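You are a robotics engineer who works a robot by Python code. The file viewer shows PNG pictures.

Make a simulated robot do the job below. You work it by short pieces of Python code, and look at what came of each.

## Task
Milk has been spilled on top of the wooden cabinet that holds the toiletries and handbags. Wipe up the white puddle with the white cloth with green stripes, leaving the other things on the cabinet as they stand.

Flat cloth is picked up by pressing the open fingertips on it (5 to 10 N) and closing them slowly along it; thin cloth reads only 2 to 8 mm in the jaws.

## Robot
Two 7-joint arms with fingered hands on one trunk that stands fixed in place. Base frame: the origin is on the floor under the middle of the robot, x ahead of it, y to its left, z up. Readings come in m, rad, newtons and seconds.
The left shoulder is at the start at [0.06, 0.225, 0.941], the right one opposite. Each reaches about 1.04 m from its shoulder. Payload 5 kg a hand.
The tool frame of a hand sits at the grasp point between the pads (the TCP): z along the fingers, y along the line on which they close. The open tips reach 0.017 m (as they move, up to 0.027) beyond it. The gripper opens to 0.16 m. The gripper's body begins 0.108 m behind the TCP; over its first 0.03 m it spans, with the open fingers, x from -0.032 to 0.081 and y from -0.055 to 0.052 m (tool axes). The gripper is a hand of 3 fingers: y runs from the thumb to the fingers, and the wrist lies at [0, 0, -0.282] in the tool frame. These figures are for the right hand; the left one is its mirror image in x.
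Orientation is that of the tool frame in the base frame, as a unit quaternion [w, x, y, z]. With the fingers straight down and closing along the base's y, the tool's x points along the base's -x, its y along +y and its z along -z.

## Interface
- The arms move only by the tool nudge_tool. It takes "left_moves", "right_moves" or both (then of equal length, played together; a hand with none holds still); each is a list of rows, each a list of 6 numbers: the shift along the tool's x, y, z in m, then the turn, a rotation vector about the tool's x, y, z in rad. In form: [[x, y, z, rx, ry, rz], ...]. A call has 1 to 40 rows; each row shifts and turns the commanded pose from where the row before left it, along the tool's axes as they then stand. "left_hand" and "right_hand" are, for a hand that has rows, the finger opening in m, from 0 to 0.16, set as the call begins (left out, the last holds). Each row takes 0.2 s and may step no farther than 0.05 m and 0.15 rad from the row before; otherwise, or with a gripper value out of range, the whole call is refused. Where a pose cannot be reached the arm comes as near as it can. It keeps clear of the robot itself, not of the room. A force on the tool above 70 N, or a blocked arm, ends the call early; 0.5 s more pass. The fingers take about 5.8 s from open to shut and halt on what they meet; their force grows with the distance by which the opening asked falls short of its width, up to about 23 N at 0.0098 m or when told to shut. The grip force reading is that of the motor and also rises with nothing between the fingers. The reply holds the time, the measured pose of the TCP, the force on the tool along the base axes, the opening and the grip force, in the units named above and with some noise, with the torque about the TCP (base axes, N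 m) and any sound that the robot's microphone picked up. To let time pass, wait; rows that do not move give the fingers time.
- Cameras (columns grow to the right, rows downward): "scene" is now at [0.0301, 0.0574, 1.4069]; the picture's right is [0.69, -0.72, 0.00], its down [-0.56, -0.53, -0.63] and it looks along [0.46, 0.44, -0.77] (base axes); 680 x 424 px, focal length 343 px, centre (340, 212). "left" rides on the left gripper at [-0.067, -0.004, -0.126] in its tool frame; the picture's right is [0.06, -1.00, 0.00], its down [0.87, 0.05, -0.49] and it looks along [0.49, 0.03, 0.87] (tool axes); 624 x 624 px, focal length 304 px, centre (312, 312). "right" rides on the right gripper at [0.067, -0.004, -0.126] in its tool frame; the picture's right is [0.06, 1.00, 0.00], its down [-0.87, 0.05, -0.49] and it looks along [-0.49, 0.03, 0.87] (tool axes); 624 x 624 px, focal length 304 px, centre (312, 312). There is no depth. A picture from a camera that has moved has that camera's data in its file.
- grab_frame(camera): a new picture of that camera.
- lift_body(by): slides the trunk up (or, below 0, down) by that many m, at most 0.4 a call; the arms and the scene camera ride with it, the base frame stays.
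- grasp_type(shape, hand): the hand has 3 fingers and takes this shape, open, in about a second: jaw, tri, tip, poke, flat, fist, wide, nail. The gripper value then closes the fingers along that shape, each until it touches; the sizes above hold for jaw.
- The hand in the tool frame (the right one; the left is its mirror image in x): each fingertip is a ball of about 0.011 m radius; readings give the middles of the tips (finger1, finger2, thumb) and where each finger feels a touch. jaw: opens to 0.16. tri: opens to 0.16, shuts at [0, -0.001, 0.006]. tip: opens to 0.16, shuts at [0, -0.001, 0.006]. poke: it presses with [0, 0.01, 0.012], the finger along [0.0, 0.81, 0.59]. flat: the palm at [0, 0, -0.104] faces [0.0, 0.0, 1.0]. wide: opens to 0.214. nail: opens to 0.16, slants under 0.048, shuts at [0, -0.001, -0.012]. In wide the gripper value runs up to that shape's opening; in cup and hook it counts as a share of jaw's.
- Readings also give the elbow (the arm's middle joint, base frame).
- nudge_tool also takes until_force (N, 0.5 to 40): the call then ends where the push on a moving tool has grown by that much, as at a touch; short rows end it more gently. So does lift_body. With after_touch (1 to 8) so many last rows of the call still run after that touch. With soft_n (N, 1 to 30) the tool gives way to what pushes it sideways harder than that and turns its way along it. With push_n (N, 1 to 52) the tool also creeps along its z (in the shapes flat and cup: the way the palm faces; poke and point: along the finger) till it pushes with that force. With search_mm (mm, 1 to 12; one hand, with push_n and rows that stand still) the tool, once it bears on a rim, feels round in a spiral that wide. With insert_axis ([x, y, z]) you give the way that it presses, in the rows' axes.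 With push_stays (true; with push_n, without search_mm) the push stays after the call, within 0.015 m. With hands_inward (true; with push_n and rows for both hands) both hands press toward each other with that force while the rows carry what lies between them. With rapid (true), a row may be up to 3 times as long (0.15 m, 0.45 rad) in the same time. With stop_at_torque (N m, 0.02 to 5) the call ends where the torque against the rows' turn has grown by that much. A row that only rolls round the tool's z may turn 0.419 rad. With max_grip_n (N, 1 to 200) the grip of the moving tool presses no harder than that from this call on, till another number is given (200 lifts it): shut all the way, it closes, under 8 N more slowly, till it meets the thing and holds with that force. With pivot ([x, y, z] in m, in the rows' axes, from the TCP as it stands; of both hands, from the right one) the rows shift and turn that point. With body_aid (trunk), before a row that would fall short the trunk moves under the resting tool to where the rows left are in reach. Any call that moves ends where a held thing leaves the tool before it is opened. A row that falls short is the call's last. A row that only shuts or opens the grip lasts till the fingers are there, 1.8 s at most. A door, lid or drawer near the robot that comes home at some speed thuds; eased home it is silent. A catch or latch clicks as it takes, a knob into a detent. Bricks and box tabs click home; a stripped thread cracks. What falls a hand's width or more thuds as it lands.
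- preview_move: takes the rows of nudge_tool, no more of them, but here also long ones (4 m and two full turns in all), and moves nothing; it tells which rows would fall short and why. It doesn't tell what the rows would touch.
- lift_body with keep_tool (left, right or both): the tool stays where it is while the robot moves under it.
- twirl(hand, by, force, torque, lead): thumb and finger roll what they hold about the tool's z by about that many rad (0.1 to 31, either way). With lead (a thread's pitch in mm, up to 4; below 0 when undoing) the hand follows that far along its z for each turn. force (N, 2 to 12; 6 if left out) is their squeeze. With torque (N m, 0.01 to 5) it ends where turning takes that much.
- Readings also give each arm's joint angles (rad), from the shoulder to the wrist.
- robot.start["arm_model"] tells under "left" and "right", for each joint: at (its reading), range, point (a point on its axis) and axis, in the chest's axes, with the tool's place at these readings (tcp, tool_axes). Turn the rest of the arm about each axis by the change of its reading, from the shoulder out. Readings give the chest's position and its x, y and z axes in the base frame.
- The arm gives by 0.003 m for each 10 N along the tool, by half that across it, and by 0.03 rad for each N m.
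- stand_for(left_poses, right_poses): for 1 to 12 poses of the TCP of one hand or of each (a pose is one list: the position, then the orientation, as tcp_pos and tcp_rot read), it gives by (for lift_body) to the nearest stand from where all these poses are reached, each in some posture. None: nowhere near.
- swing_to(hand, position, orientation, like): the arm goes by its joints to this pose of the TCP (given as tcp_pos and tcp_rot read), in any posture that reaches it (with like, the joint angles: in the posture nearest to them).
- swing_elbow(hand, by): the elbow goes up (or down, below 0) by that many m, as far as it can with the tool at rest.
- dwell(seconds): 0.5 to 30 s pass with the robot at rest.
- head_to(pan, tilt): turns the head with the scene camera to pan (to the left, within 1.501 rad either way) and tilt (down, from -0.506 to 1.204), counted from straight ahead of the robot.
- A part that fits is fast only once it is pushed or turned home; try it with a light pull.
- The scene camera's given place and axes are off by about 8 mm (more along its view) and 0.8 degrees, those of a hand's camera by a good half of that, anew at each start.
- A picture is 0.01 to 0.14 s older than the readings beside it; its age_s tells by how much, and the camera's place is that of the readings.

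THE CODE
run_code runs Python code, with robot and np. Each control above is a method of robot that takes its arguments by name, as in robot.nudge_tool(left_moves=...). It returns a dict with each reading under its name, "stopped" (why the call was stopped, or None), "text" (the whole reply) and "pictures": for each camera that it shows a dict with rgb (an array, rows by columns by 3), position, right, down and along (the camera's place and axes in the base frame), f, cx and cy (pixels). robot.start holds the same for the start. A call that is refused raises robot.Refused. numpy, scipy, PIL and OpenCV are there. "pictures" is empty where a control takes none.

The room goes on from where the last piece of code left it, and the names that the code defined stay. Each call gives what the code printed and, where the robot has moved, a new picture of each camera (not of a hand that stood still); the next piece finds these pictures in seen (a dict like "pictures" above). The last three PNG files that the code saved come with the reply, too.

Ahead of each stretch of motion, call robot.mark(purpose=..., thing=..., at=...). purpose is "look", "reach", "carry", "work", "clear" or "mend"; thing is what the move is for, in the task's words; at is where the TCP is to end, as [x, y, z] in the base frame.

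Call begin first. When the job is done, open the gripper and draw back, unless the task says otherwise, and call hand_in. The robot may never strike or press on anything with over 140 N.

Request:
begin()

```text
The code runs in /workdir/runs/start0.
t: 0.0
left_tcp_pos: [0.3367, 0.4645, 0.8922]
left_tcp_rot: [0.0, 0.0, 1.0, -0.001]
left_contact_force: [-0.5, 0.8, 0.2]
left_torque: [0.05, 0.0, 0.03]
left_grip_width: 0.1597
left_gripper_force: 0.0
left_shape: jaw
left_fingertips: [[-0.0146, 0.0914, 0.0056], [0.0152, 0.0912, 0.0064], [0.0, -0.0921, 0.0048]]
left_joint angles: [0.377, -0.166, -0.091, 2.133, -0.717, 1.225, 0.937]
left_elbow: [0.0349, 0.3581, 1.3218]
right_tcp_pos: [0.5823, 0.1053, 0.9112]
right_tcp_rot: [0.0, 0.001, 1.0, -0.001]
right_contact_force: [0.0, -0.6, 1.0]
right_torque: [0.02, 0.01, -0.02]
right_grip_width: 0.16
right_gripper_force: 0.0
right_shape: jaw
right_fingertips: [[0.0149, 0.0903, 0.0071], [-0.0148, 0.0898, 0.0072], [0.0005, -0.0919, 0.0051]]
right_joint angles: [-0.689, 0.824, -0.075, 1.204, -0.703, 1.588, -1.326]
right_elbow: [0.3092, -0.1193, 1.2417]
trunk travel left (down, up): [-0.329, 0.261]
chest position: [-0.0003, 0.0008, 0.9412]
chest axes: [[1.0, 0.0, -0.0001], [0.0, 1.0, -0.0001], [0.0001, 0.0001, 1.0]]
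head pan, tilt: [0.761, 0.885]
at 0 s; pictures: scene, right, left
```

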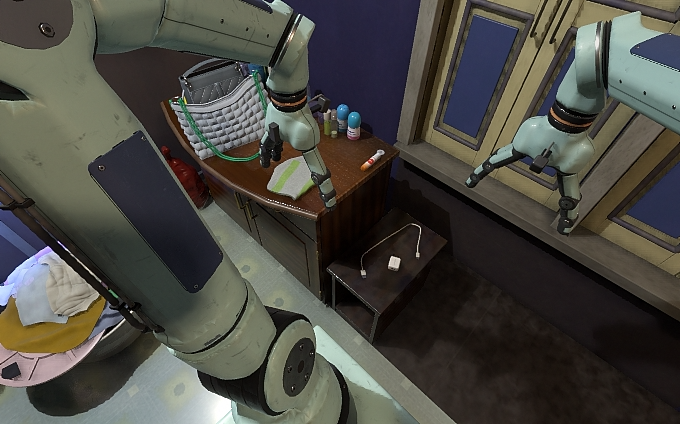

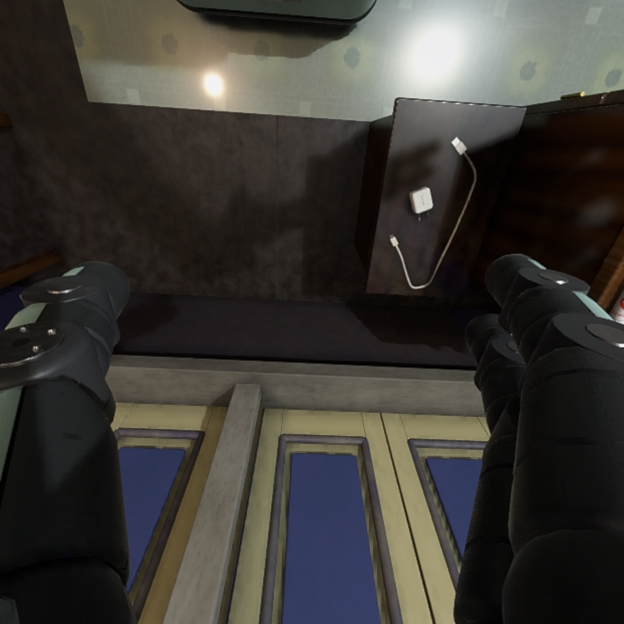

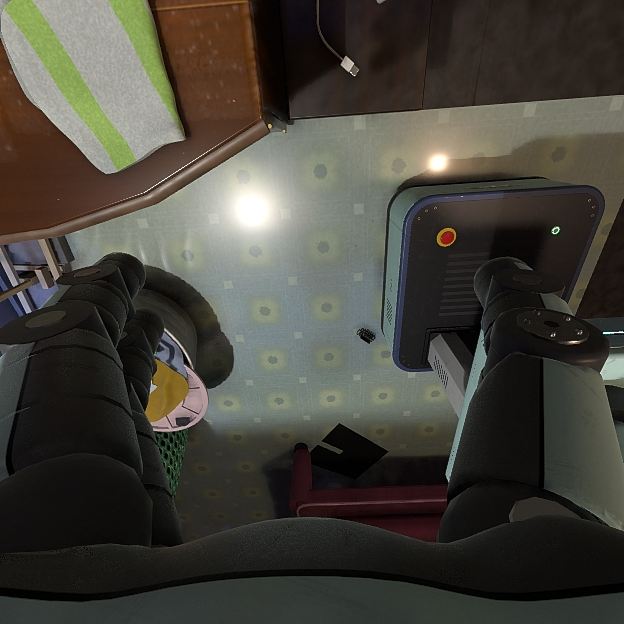

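```python
from PIL import Image
import numpy as np
S=robot.start
print(S.keys())
for k,p in S['pictures'].items():
    print(k,{a:(b if a!='rgb' else b.shape) for a,b in p.items()})
print(S['arm_model'])
im=Image.fromarray(S['pictures']['scene']['rgb'])
im.crop((150,40,420,240)).resize((1350,1000),Image.LANCZOS).save('a.png')
```

```text
dict_keys(['stopped', 'text', 't', 'left_tcp_pos', 'left_tcp_rot', 'left_contact_force', 'left_torque', 'left_grip_width', 'left_gripper_force', 'left_shape', 'left_fingertips', 'left_joint angles', 'left_elbow', 'right_tcp_pos', 'right_tcp_rot', 'right_contact_force', 'right_torque', 'right_grip_width', 'right_gripper_force', 'right_shape', 'right_fingertips', 'right_joint angles', 'right_elbow', 'trunk travel left (down, up)', 'chest position', 'chest axes', 'head pan, tilt', 'pictures', 'arm_model'])
scene {'position': array([0.0301, 0.0574, 1.4069]), 'right': array([ 6.895e-01, -7.243e-01,  1.000e-04]), 'down': array([-0.5605, -0.5337, -0.6333]), 'along': array([ 0.4587,  0.4366, -0.7739]), 'f': 343.1, 'cx': 340.0, 'cy': 212.0, 'age_s': 0.051, 'rgb': (424, 680, 3)}
right {'position': array([0.5154, 0.1024, 1.0367]), 'right': array([-6.100e-02,  9.981e-01,  5.000e-04]), 'down': array([0.8688, 0.0529, 0.4925]), 'along': array([ 0.4916,  0.0305, -0.8703]), 'f': 304.2, 'cx': 312.0, 'cy': 312.0, 'age_s': 0.024, 'rgb': (624, 624, 3)}
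left {'position': array([0.4048, 0.4593, 1.0191]), 'right': array([-6.240e-02, -9.981e-01, -9.000e-04]), 'down': array([-0.869 ,  0.0539,  0.492 ]), 'along': array([-0.491 ,  0.0315, -0.8706]), 'f': 304.2, 'cx': 312.0, 'cy': 312.0, 'age_s': 0.05, 'rgb': (624, 624, 3)}
{'left': {'at': [0.37664, -0.16511, -0.09041, 2.13314, -0.71785, 1.22505, 0.93742], 'range': [[-2.25147, 2.25147], [-1.46608, 2.05949], [-2.56563, 2.56563], [0.03491, 2.56563], [-2.86234, 2.86234], [-2.86234, 2.86234], [-3.00197, 3.00197]], 'point': [[0.06, 0.1662, -0.1603], [0.0599, 0.2247, 0.0001], [0.0415, 0.2586, 0.1143], [0.0328, 0.3561, 0.3807], [0.1394, 0.4037, 0.3549], [0.338, 0.4641, 0.2338], [0.338, 0.4641, 0.1638]], 'axis': [[-0.0001, 0.3428, 0.9394], [-0.3678, 0.8736, -0.3188], [0.1529, -0.2813, -0.9474], [-0.4492, 0.8341, -0.3202], [-0.8262, -0.2514, 0.5041], [-0.5126, 0.6979, 0.5002], [-0.0002, -0.0001, 1.0]], 'slides': [False, False, False, False, False, False, False], 'tcp': [0.338, 0.4641, -0.048], 'tool_axes': [[-1.0, 0.0, -0.0002], [0.0, 1.0, 0.0001], [0.0002, 0.0001, -1.0]]}, 'right': {'at': [-0.68975, 0.82449, -0.07487, 1.20463, -0.70267, 1.58773, -1.32715], 'range': [[-2.25147, 2.25147], [-1.46608, 2.05949], [-2.56563, 2.56563], [0.03491, 2.56563], [-2.86234, 2.86234], [-2.86234, 2.86234], [-3.00197, 3.00197]], 'point': [[0.06, -0.1664, -0.1604], [0.0599, -0.225, 0.0001], [0.1282, -0.2001, 0.0962], [0.3096, -0.1188, 0.2988], [0.4053, -0.0478, 0.3088], [0.5818, 0.1049, 0.2519], [0.5819, 0.1049, 0.1819]], 'axis': [[0.0001, 0.343, -0.9393], [-0.6364, 0.7245, 0.2646], [0.5663, 0.206, 0.7981], [-0.5955, 0.7717, 0.2234], [0.7348, 0.6356, -0.2369], [-0.2077, 0.8407, -0.5001], [0.0006, 0.0003, -1.0]], 'slides': [False, False, False, False, False, False, False], 'tcp': [0.582, 0.105, -0.0298],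 'tool_axes': [[-1.0, 0.0011, -0.0006], [0.0011, 1.0, 0.0003], [0.0006, 0.0003, -1.0]]}}
at 0 s; pictures: a.png
```

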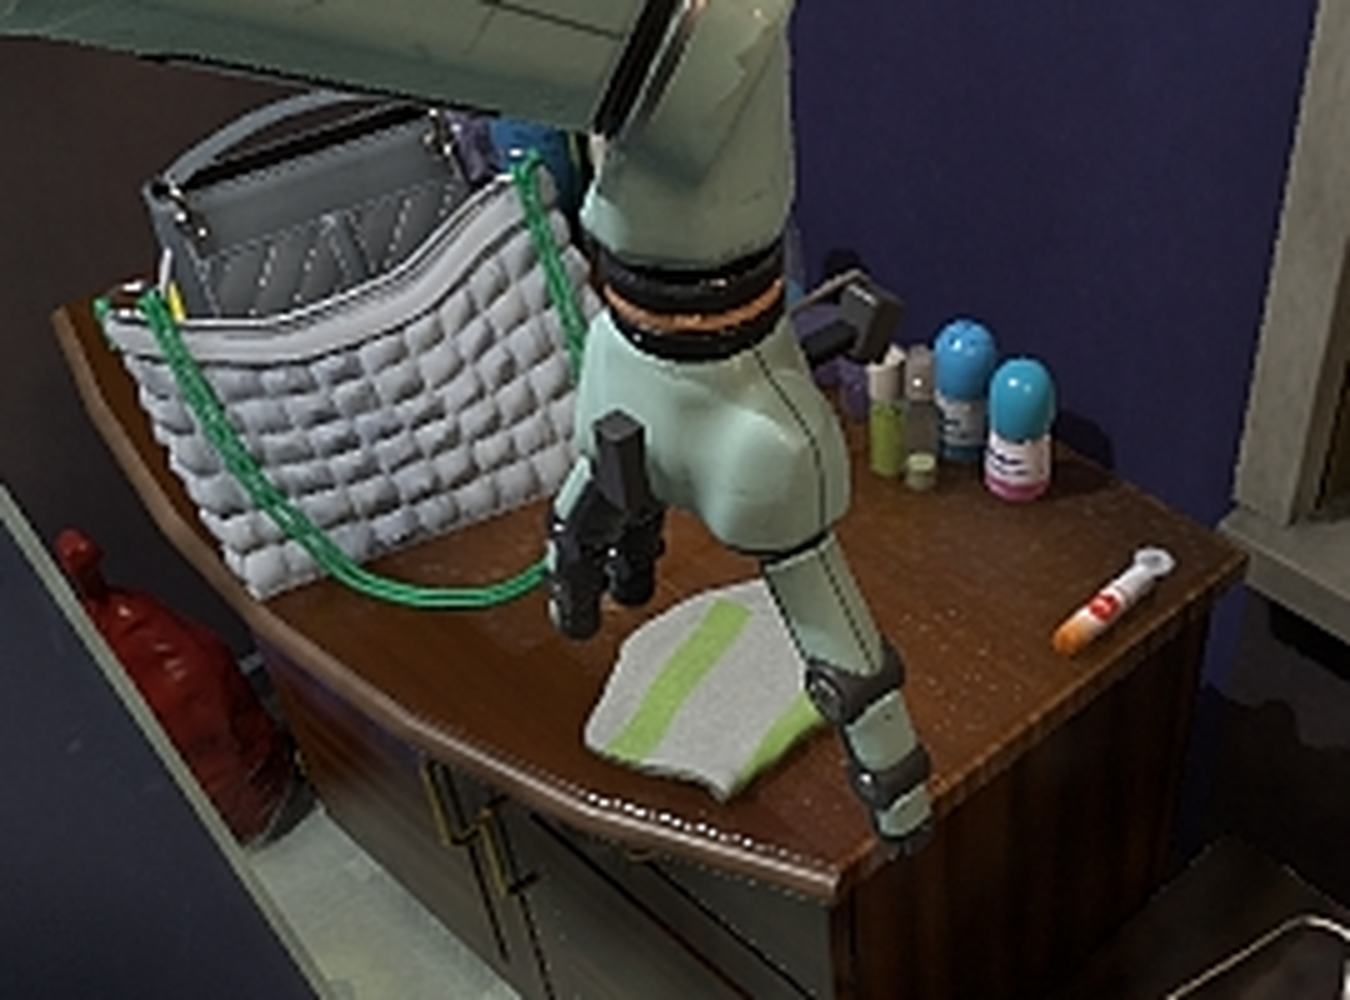

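```python
def ray(p,u,v):
    d=p['along']+p['right']*(u-p['cx'])/p['f']+p['down']*(v-p['cy'])/p['f']
    return np.array(p['position']),d/np.linalg.norm(d)
def tri(*obs):
    A=np.zeros((3,3));b=np.zeros(3);rs=[]
    for p,u,v in obs:
        o,d=ray(p,u,v);M=np.eye(3)-np.outer(d,d);A+=M;b+=M@o;rs.append((o,M))
    x=np.linalg.solve(A,b)
    return x.round(4),[round(float(np.linalg.norm(M@(x-o))),4) for o,M in rs]
def onz(p,u,v,z):
    o,d=ray(p,u,v);return (o+d*(z-o[2])/d[2]).round(4)
def proj(p,x):
    d=np.array(x)-p['position'];z=d@p['along']
    return p['cx']+p['f']*(d@p['right'])/z,p['cy']+p['f']*(d@p['down'])/z
sc0=S['pictures']['scene'];l0=S['pictures']['left']
print(tri((sc0,294.4,200),(l0,185,138)))
print(tri((sc0,267.4,189),(l0,108,173)))
print(tri((sc0,317.6,216),(l0,266,121)))
print(tri((sc0,275.5,191.5),(l0,127,166)))
Image.fromarray(l0['rgb']).crop((0,0,320,260)).resize((1280,1040),Image.LANCZOS).save('a.png')
```

```text
(array([0.4109, 0.5904, 0.6721]), [0.0063, 0.0063])
(array([0.3857, 0.684 , 0.6658]), [0.0059, 0.0059])
(array([0.4204, 0.5075, 0.6647]), [0.0051, 0.0051])
(array([0.3919, 0.6547, 0.674 ]), [0.0041, 0.0041])
at 0 s; pictures: a.png
```

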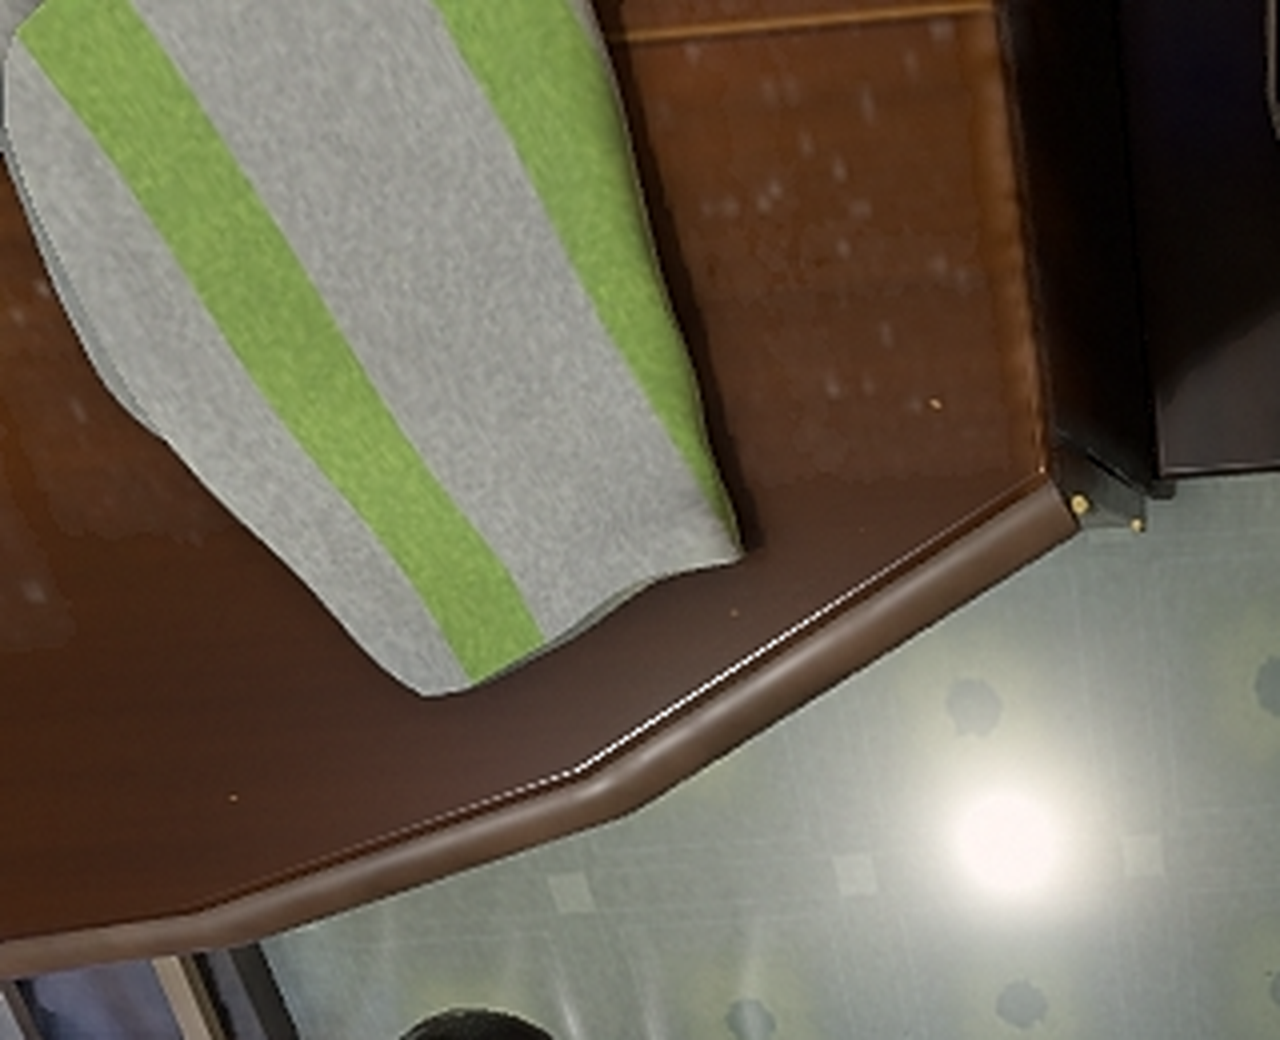

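```python
import cv2
def ortho(p,z,x0=0.3,x1=0.95,y0=0.4,y1=1.15,s=1500,grid=True):
    # up = +x, left = +y
    H=int((x1-x0)*s);W=int((y1-y0)*s)
    X=x1-(np.arange(H)+.5)/s;Y=y1-(np.arange(W)+.5)/s
    P=np.stack(list(np.meshgrid(X,Y,indexing='ij'))+[np.full((H,W),z)],-1)-p['position']
    d=P@p['along'];d=np.where(d>1e-3,d,1e-3)
    u=p['cx']+p['f']*(P@p['right'])/d-.5;v=p['cy']+p['f']*(P@p['down'])/d-.5
    o=cv2.remap(np.ascontiguousarray(p['rgb']),u.astype('f4'),v.astype('f4'),cv2.INTER_CUBIC)
    if grid:
        o2=o.copy()
        for x in np.arange(np.ceil(x0*20)/20,x1,0.05):
            r=int((x1-x)*s);cv2.line(o2,(0,r),(W,r),(0,255,255),1);cv2.putText(o,'%.2f'%x,(2,r-2),0,.5,(255,255,0),1);cv2.putText(o2,'%.2f'%x,(2,r-2),0,.5,(255,255,0),1)
        for y in np.arange(np.ceil(y0*20)/20,y1,0.05):
            c=int((y1-y)*s);cv2.line(o2,(c,0),(c,H),(0,255,255),1);cv2.putText(o,'%.2f'%y,(c+2,14),0,.5,(255,255,0),1);cv2.putText(o2,'%.2f'%y,(c+2,14),0,.5,(255,255,0),1)
        o=cv2.addWeighted(o,.75,o2,.25,0)
    return o
Image.fromarray(ortho(sc0,0.665)).save('a.png')
Image.fromarray(ortho(l0,0.665)).save('b.png')
```

```text
at 0 s; pictures: a.png, b.png
```

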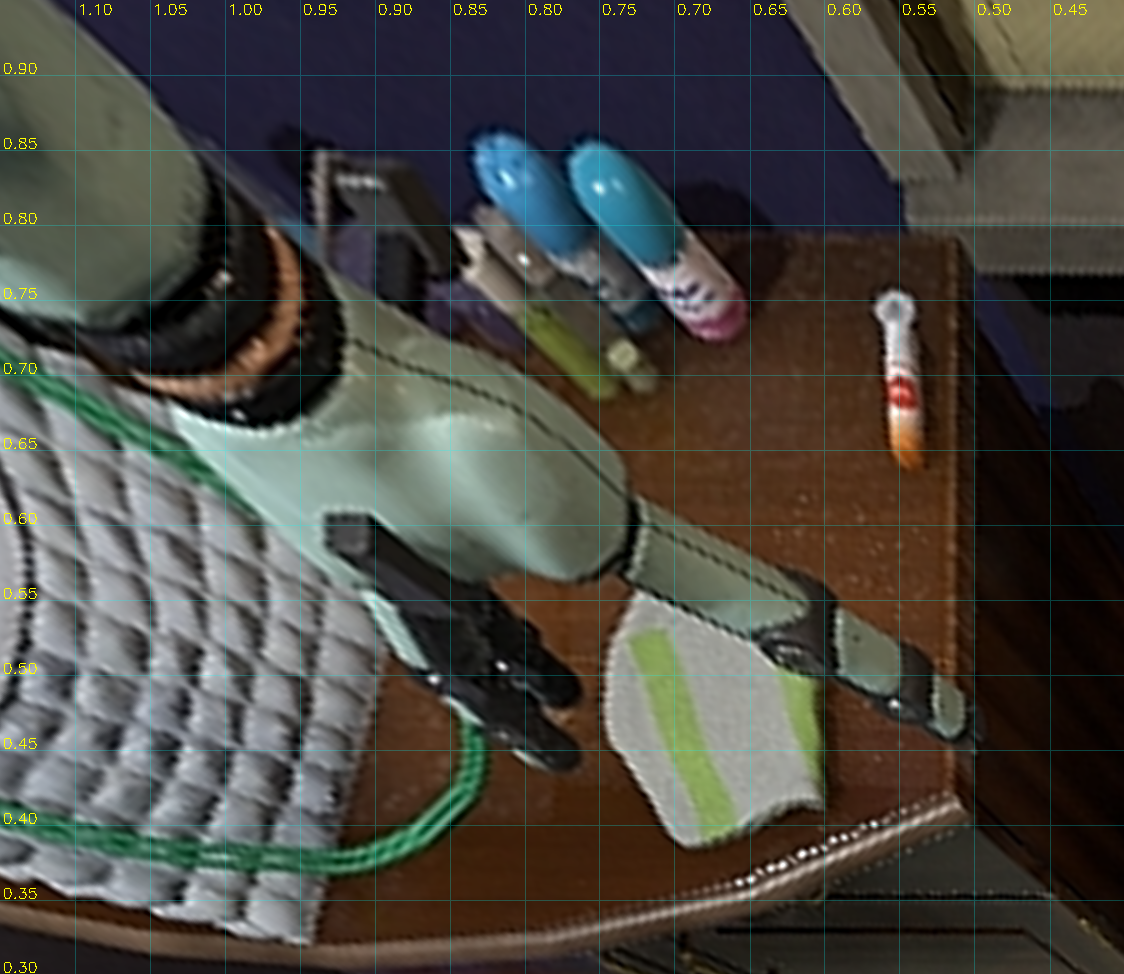

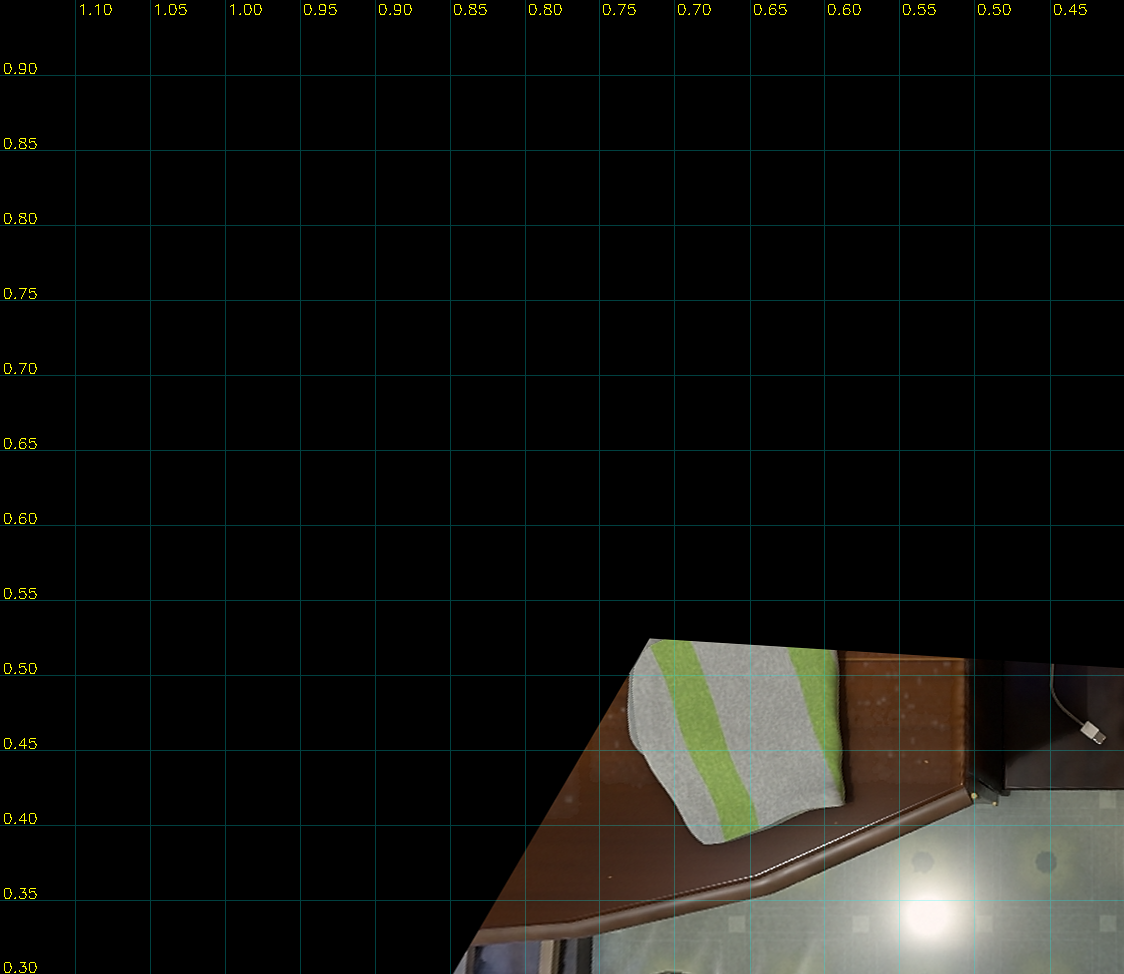

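```python
from scipy.spatial.transform import Rotation as R, Slerp
def q2R(q): return R.from_quat([q[1],q[2],q[3],q[0]])
def R2q(r):
    q=r.as_quat();return [q[3],q[0],q[1],q[2]]
def down(a):
    # tool x heads at angle a (deg) in base, z straight down
    a=np.radians(a);x=np.array([np.cos(a),np.sin(a),0]);z=np.array([0,0,-1.]);return R.from_matrix(np.c_[x,np.cross(z,x),z])
def rows_from(p0,r0,poses):
    out=[];p=np.array(p0,float);r=r0
    for q,s in poses:
        out.append(list(map(float,np.r_[r.inv().apply(np.array(q)-p),(r.inv()*s).as_rotvec()])));p=np.array(q,float);r=s
    return out
def line(p0,r0,p1,r1,step=0.03,ang=0.12,n=None):
    p0=np.array(p0,float);p1=np.array(p1,float)
    if n is None: n=int(max(1,np.ceil(np.linalg.norm(p1-p0)/step),np.ceil((r0.inv()*r1).magnitude()/ang)))
    sl=Slerp([0,1],R.concatenate([r0,r1]))
    return [(p0+(p1-p0)*t,sl(t)) for t in np.arange(1,n+1)/n]
def show(r):
    for k in ['stopped','t','left_tcp_pos','left_tcp_rot','left_contact_force','left_torque','left_grip_width','left_gripper_force','left_fingertips','left_joint angles','left_elbow']:
        print(k,r.get(k))
p0=np.array(S['left_tcp_pos']);r0=q2R(S['left_tcp_rot'])
p1=np.array([0.47,0.66,0.86]);r1=down(90)
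rows=rows_from(p0,r0,line(p0,r0,p1,r1))
print(len(rows))
print(robot.preview_move(left_moves=rows)['text'])
print(robot.stand_for(left_poses=[[0.47,0.66,0.68]+R2q(r1),[0.66,0.85,0.68]+R2q(r1),[0.62,0.8,0.8]+R2q(r1)])['text'])
print(robot.preview_move(left_moves=rows_from(p0,r0,[(p1,r1),([0.47,0.66,0.68],r1),([0.6,0.78,0.68],r1),([0.66,0.85,0.68],r1)]))['text'])
```

```text
14
every row is in reach
left fingertips at the last pose, as now bent (base frame): [[0.562, 0.645, 0.855], [0.562, 0.675, 0.855], [0.379, 0.66, 0.856]]
by: None
left hand would fall short: row 3, 4 (row 3: the arm is stretched; short by 0.017 m and 0.0 rad; no clear posture reaches the last pose from here; with body_aid the robot looks for a place from which the rows are in reach)
left fingertips at the last pose, as now bent (base frame): [[0.752, 0.835, 0.675], [0.752, 0.865, 0.675], [0.569, 0.85, 0.676]]
at 0 s; pictures: scene
```

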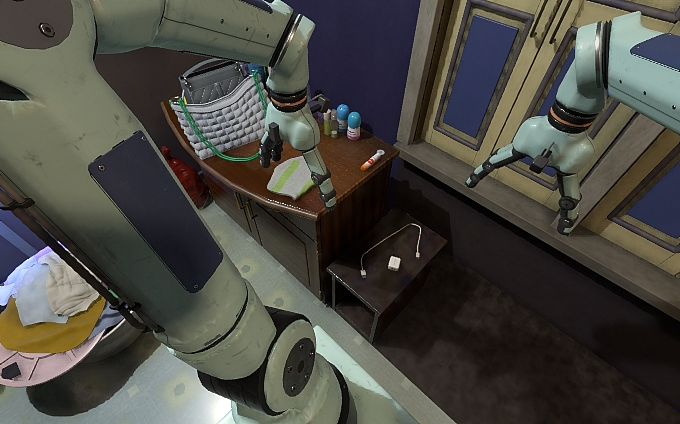

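```python
p1=np.array([0.47,0.66,0.84]);r1=down(90)
robot.mark(purpose="reach",thing="white cloth with green stripes",at=p1.tolist())
rows=rows_from(p0,r0,line(p0,r0,p1,r1))
r=robot.nudge_tool(left_moves=rows,left_hand=0.09);show(r)
cp,cr=p1,r1
```

```text
stopped None
t 3.3
left_tcp_pos [0.4715, 0.6603, 0.8404]
left_tcp_rot [0.001, 0.708, 0.706, 0.001]
left_contact_force [-0.2, -0.1, 0.0]
left_torque [-0.01, -0.02, -0.02]
left_grip_width 0.09
left_gripper_force 0.0
left_fingertips [[-0.0159, 0.0555, 0.0071], [0.0146, 0.055, 0.0062], [-0.0009, -0.057, 0.0051]]
left_joint angles [0.599, 0.38, -0.145, 1.414, -0.599, 1.325, -1.025]
left_elbow [0.2095, 0.4508, 1.2414]
at 3 s; pictures: scene, left
```

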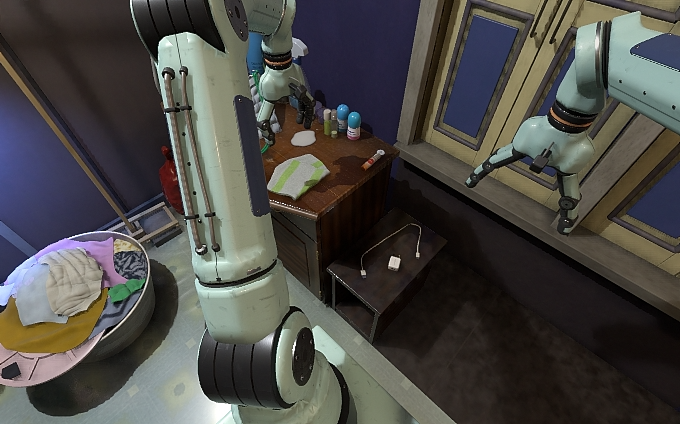

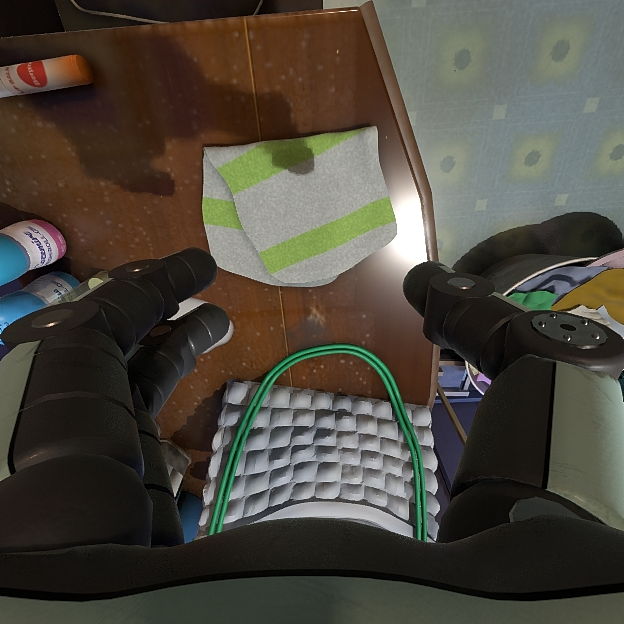

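```python
sc1=seen['scene'];l1=seen['left']
print(sc1['position'],l1['position'])
print(tri((l0,185,138),(l1,377,126)))
print(tri((l0,119,171),(l1,395,221)))
print(tri((l0,135,161),(l1,390,196)))
print(tri((l0,261,118),(l1,359,8)))
print(tri((l0,4,9),(l1,270,274)))
print(tri((l0,249,2),(l1,247,17)))
Image.fromarray(ortho(sc1,0.665)).save('a.png')
Image.fromarray(ortho(l1,0.665)).save('b.png')
Image.fromarray(sc1['rgb']).crop((230,60,410,230)).resize((1080,1020),Image.LANCZOS).save('c.png')
```

```text
[0.03   0.0573 1.4069] [0.4678 0.5927 0.9665]
(array([0.4142, 0.5852, 0.6722]), [0.0003, 0.0003])
(array([0.3899, 0.6669, 0.6615]), [0.0011, 0.0011])
(array([0.3984, 0.6417, 0.6707]), [0.0011, 0.0011])
(array([0.4277, 0.5091, 0.6586]), [0.0005, 0.0005])
(array([0.5177, 0.7107, 0.6724]), [0.0014, 0.0014])
(array([0.5126, 0.5079, 0.6557]), [0.0001, 0.0001])
at 3 s; pictures: a.png, b.png, c.png
```

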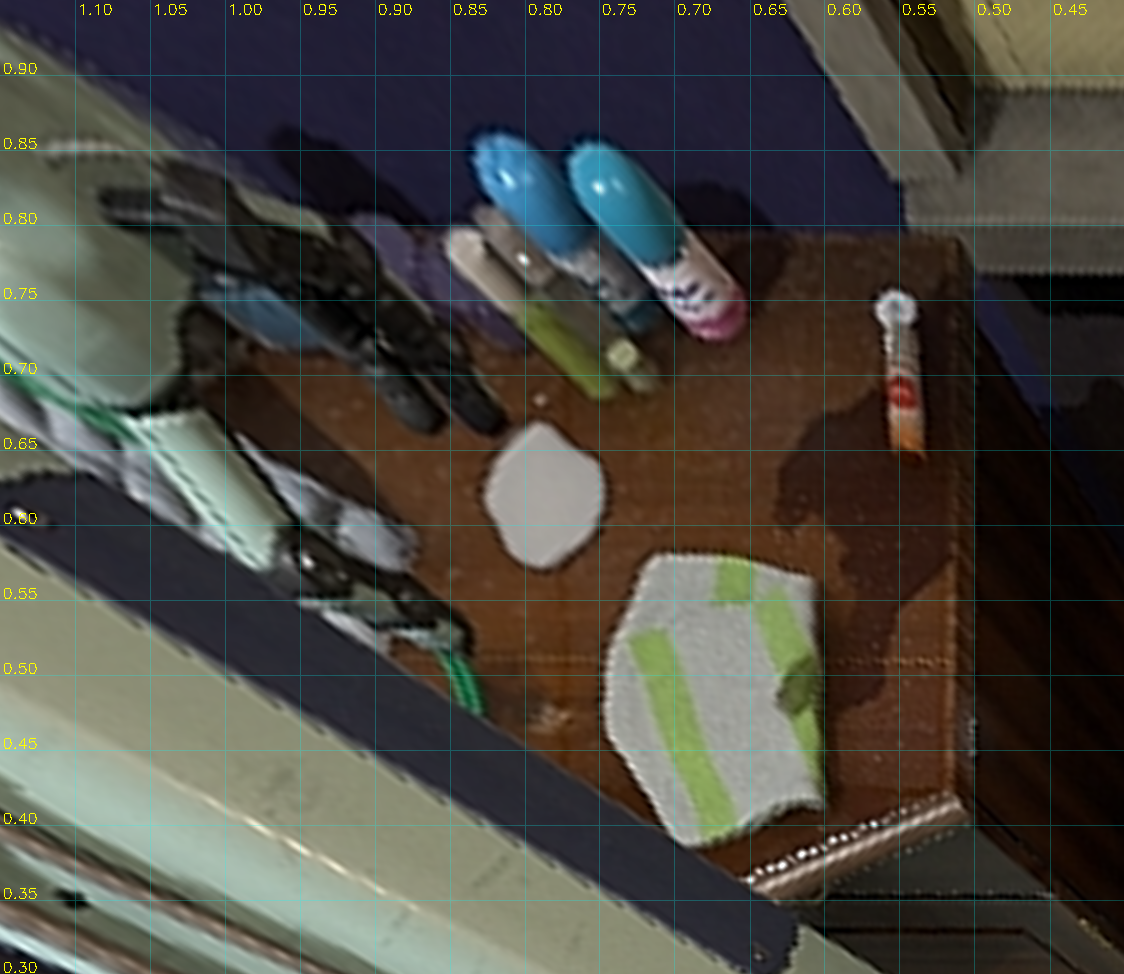

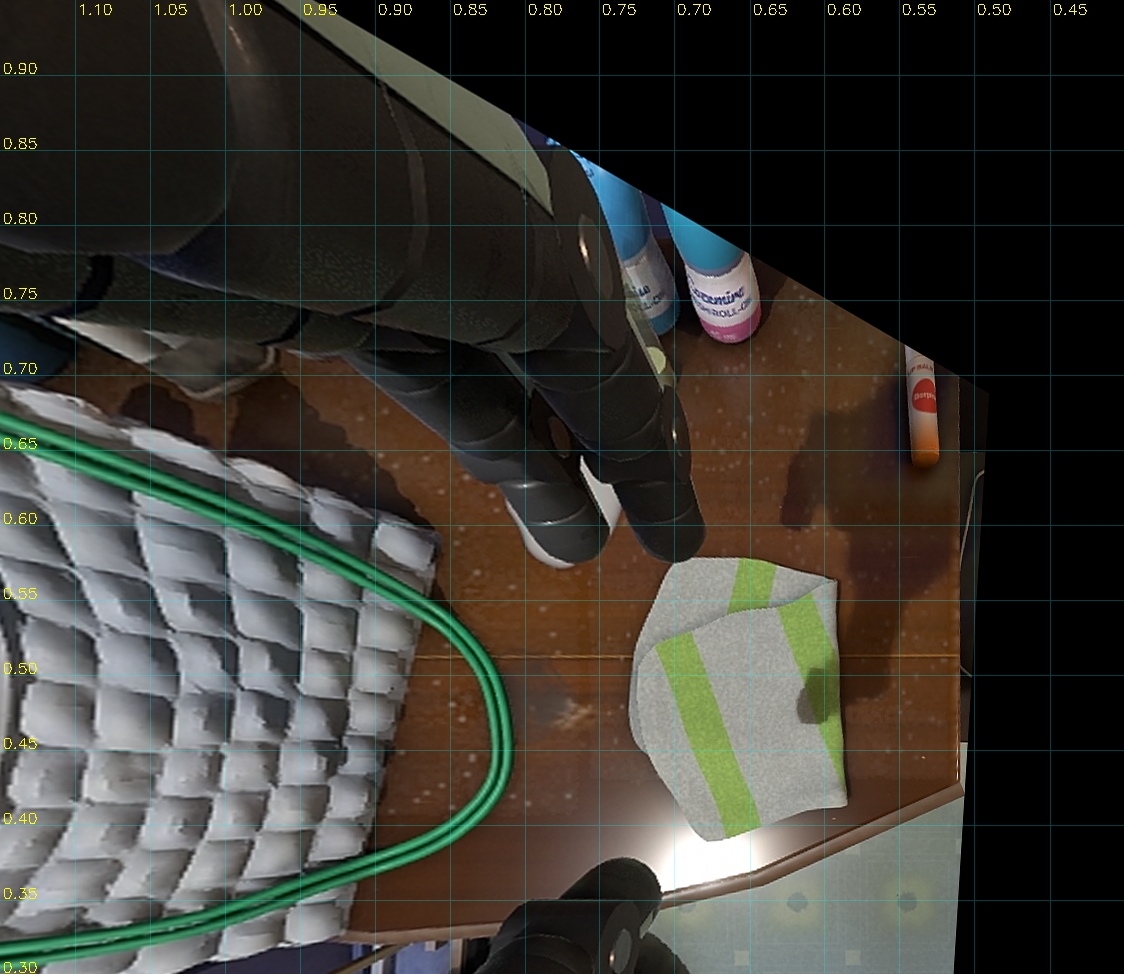

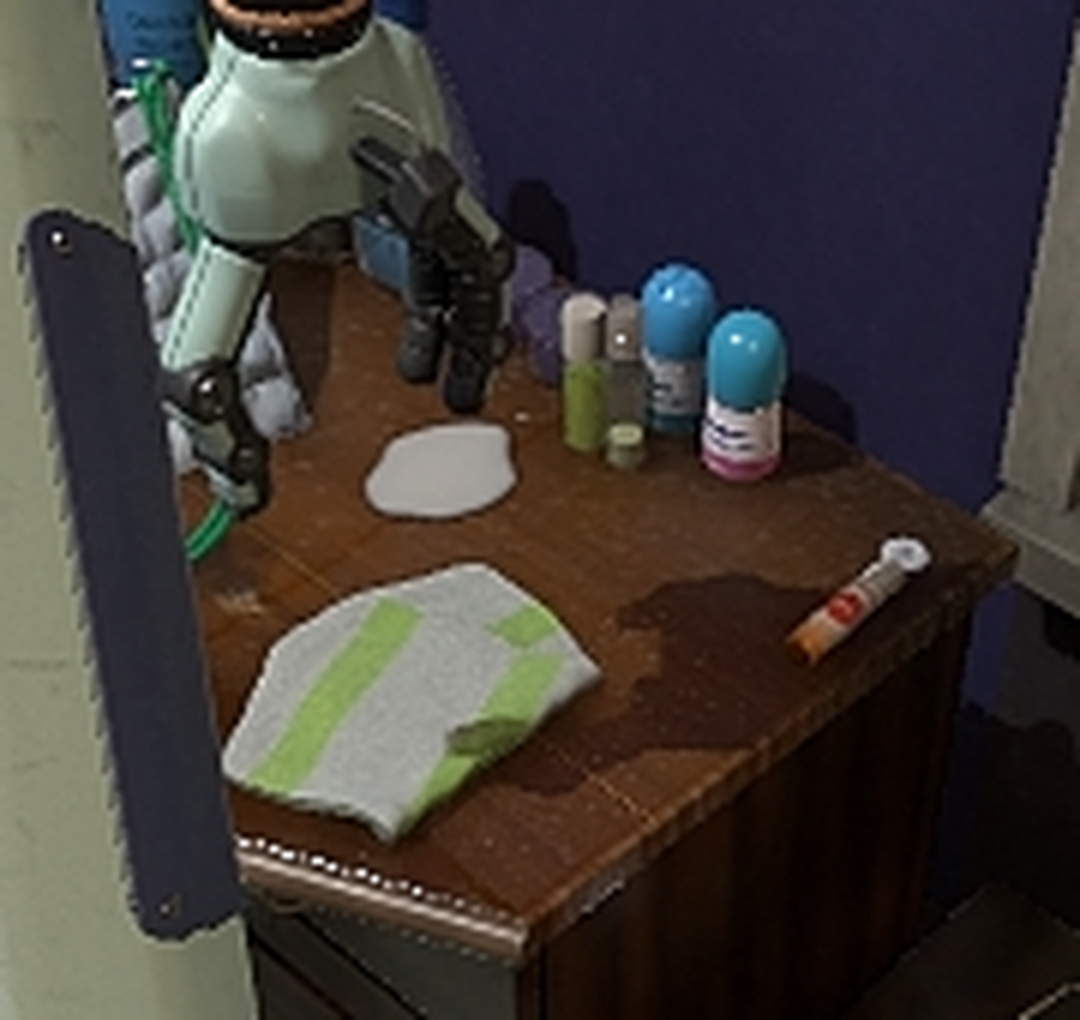

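```python
def go(poses,**kw):
    global cp,cr
    rows=rows_from(cp,cr,poses)
    r=robot.nudge_tool(left_moves=rows,**kw)
    if r['stopped'] or 'push_n' in kw or 'until_force' in kw:
        cp=np.array(r['left_tcp_pos']);cr=poses[-1][1] if not r['stopped'] else q2R(r['left_tcp_rot'])
    else: cp,cr=np.array(poses[-1][0]),poses[-1][1]
    return r
robot.mark(purpose="reach",thing="white cloth with green stripes",at=[0.499,0.662,0.68])
r=go(line(cp,cr,[0.498,0.662,0.70],cr,step=0.025));show(r)
r=go(line(cp,cr,[0.498,0.662,0.668],cr,step=0.004),until_force=4);print(r['text'])
```

```text
stopped None
t 5.0
left_tcp_pos [0.4991, 0.662, 0.7033]
left_tcp_rot [0.001, 0.707, 0.707, 0.002]
left_contact_force [-0.5, 0.3, -0.2]
left_torque [0.0, -0.01, 0.0]
left_grip_width 0.0901
left_gripper_force 0.0
left_fingertips [[-0.0159, 0.0555, 0.0071], [0.0146, 0.055, 0.0062], [-0.0009, -0.057, 0.0051]]
left_joint angles [0.644, 0.593, -0.138, 1.436, -0.504, 1.031, -0.899]
left_elbow [0.2607, 0.4792, 1.1791]
t: 7.0
left_tcp_pos: [0.4998, 0.6618, 0.6827]
left_tcp_rot: [0.0, 0.707, 0.707, 0.001]
left_contact_force: [-0.8, -0.2, 1.9]
left_torque: [0.01, 0.04, 0.03]
left_grip_width: 0.0897
left_gripper_force: 0.1
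left_shape: jaw
left_fingertips: [[-0.0159, 0.0555, 0.0071], [0.0146, 0.055, 0.0062], [-0.0009, -0.057, 0.0051]]
left_joint angles: [0.653, 0.627, -0.138, 1.438, -0.494, 0.991, -0.885]
left_elbow: [0.2701, 0.486, 1.1696]
right_tcp_pos: [0.5823, 0.1054, 0.9111]
right_tcp_rot: [0.0, 0.001, 1.0, -0.001]
right_contact_force: [0.2, -0.1, -0.3]
right_torque: [0.01, 0.02, 0.0]
right_grip_width: 0.16
right_gripper_force: 0.0
right_shape: jaw
right_fingertips: [[0.0149, 0.0903, 0.0071], [-0.0148, 0.0898, 0.0072], [0.0005, -0.0919, 0.0051]]
right_joint angles: [-0.689, 0.826, -0.075, 1.204, -0.703, 1.588, -1.326]
right_elbow: [0.3093, -0.1177, 1.2381]
left joints allow a turn about the tool's z of: [2.443, -5.585]
trunk travel left (down, up): [-0.329, 0.261]
chest position: [-0.0004, 0.0008, 0.9412]
chest axes: [[1.0, 0.0, 0.0], [0.0, 1.0, 0.0], [0.0, 0.0, 1.0]]
head pan, tilt: [0.761, 0.885]
stopped in row 7 (left hand): the force on the tool changed by as much as was asked; the commanded pose now lies on the row's line, as far along as the tool got
at 7 s; pictures: scene, left
```

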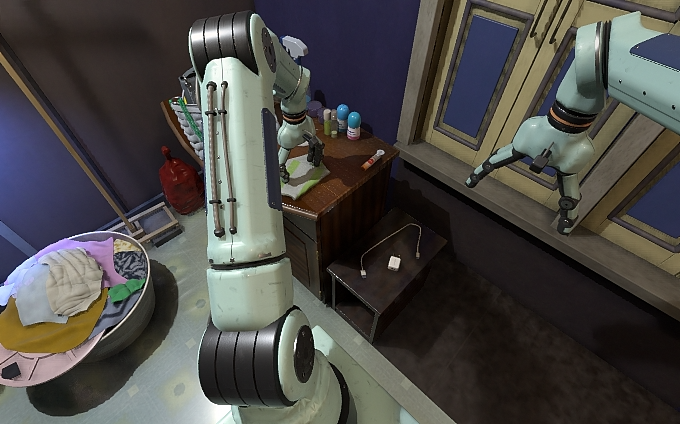

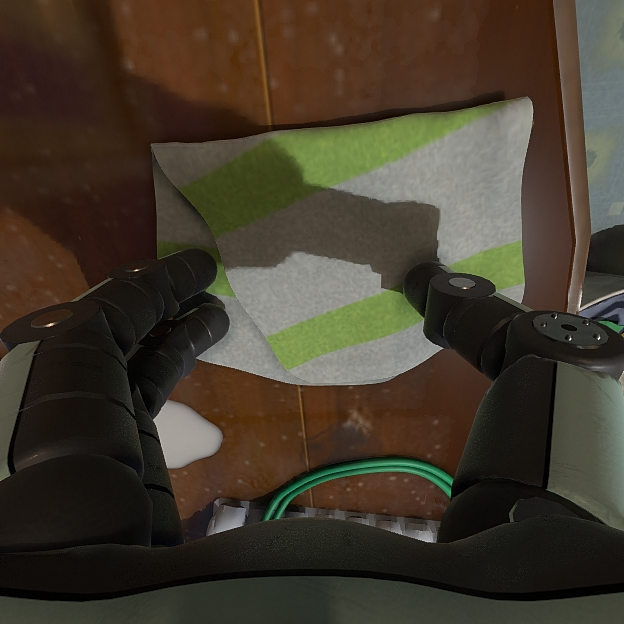

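```python
l2=seen['left']
robot.mark(purpose="reach",thing="white cloth with green stripes",at=[0.499,0.662,0.68])
Z=[0.]*6
r=robot.nudge_tool(left_moves=[Z]*3,push_n=7);show(r)
r=robot.nudge_tool(left_moves=[Z]*18,left_hand=0.0,push_n=7);print(r['text'])
```

```text
stopped None
t 7.8
left_tcp_pos [0.4996, 0.6626, 0.6817]
left_tcp_rot [0.0, 0.707, 0.707, 0.001]
left_contact_force [-0.8, 0.3, 7.0]
left_torque [-0.01, 0.12, -0.02]
left_grip_width 0.0898
left_gripper_force 0.1
left_fingertips [[-0.015, 0.0544, 0.0058], [0.0146, 0.055, 0.0062], [-0.0009, -0.057, 0.0051]]
left_joint angles [0.653, 0.628, -0.138, 1.438, -0.494, 0.99, -0.885]
left_elbow [0.2701, 0.486, 1.1696]
t: 15.8
left_tcp_pos: [0.4995, 0.663, 0.6816]
left_tcp_rot: [-0.003, 0.706, 0.708, 0.0]
left_contact_force: [-1.7, 0.1, 7.5]
left_mean force: [-1.31, 0.18, 6.72]
left_torque: [0.02, 0.2, 0.01]
left_grip_width: 0.0076
left_gripper_force: 22.9
left_shape: jaw
left_fingertips: [[-0.0152, 0.0039, 0.0052], [0.015, 0.0025, 0.0058], [0.0002, -0.0227, 0.0044]]
left_joint angles: [0.648, 0.632, -0.143, 1.435, -0.499, 0.997, -0.881]
left_elbow: [0.2698, 0.4835, 1.1693]
right_tcp_pos: [0.5821, 0.1052, 0.9113]
right_tcp_rot: [0.0, 0.001, 1.0, -0.001]
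right_contact_force: [0.1, -0.1, 0.3]
right_mean force: [0.17, -0.11, 0.01]
right_torque: [0.0, 0.01, -0.01]
right_grip_width: 0.16
right_gripper_force: 0.1
right_shape: jaw
right_fingertips: [[0.0149, 0.0903, 0.0071], [-0.0148, 0.0898, 0.0072], [0.0005, -0.0919, 0.0051]]
right_joint angles: [-0.689, 0.826, -0.075, 1.204, -0.703, 1.588, -1.326]
right_elbow: [0.31, -0.1177, 1.2424]
left joints allow a turn about the tool's z of: [2.443, -5.585]
trunk travel left (down, up): [-0.329, 0.261]
chest position: [-0.0006, 0.0006, 0.9413]
chest axes: [[1.0, 0.0, 0.0002], [0.0, 1.0, 0.0002], [-0.0002, -0.0002, 1.0]]
head pan, tilt: [0.761, 0.885]
at 16 s; pictures: scene, left
```

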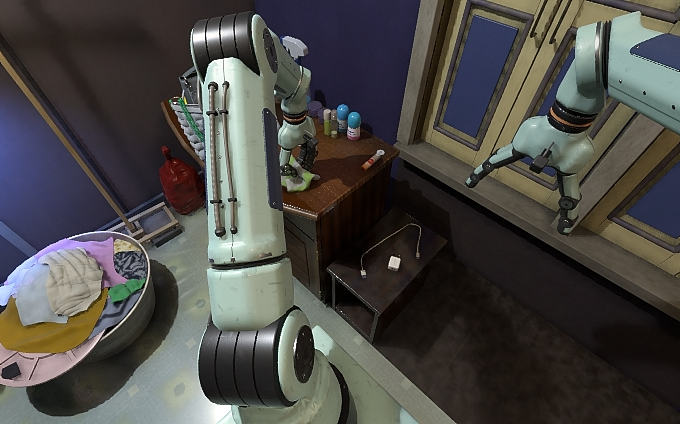

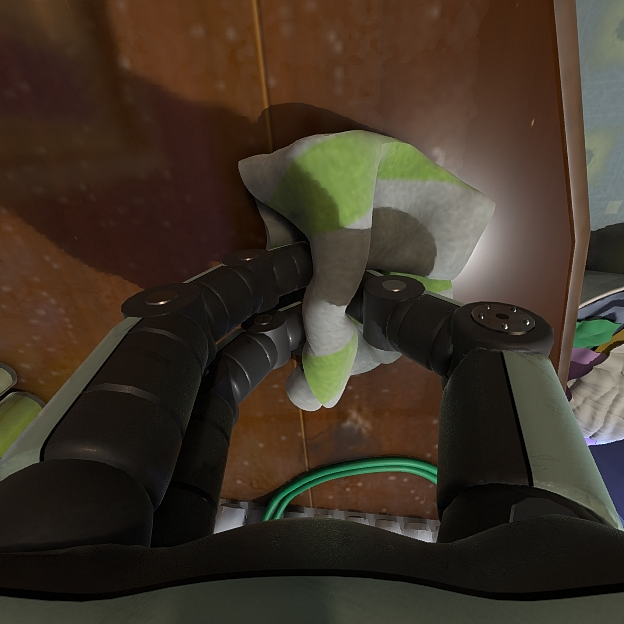

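```python
l3=seen['left'];sc3=seen['scene']
cp=np.array([0.499,0.662,0.6816])
kw=dict(x0=0.38,x1=0.82,y0=0.52,y1=0.96,s=2400)
Image.fromarray(ortho(l3,0.660,**kw)).save('a.png')
Image.fromarray(ortho(l2,0.660,**kw)).save('b.png')
Image.fromarray(sc3['rgb']).crop((260,80,390,210)).resize((1040,1040),Image.LANCZOS).save('c.png')
```

```text
at 16 s; pictures: a.png, b.png, c.png
```

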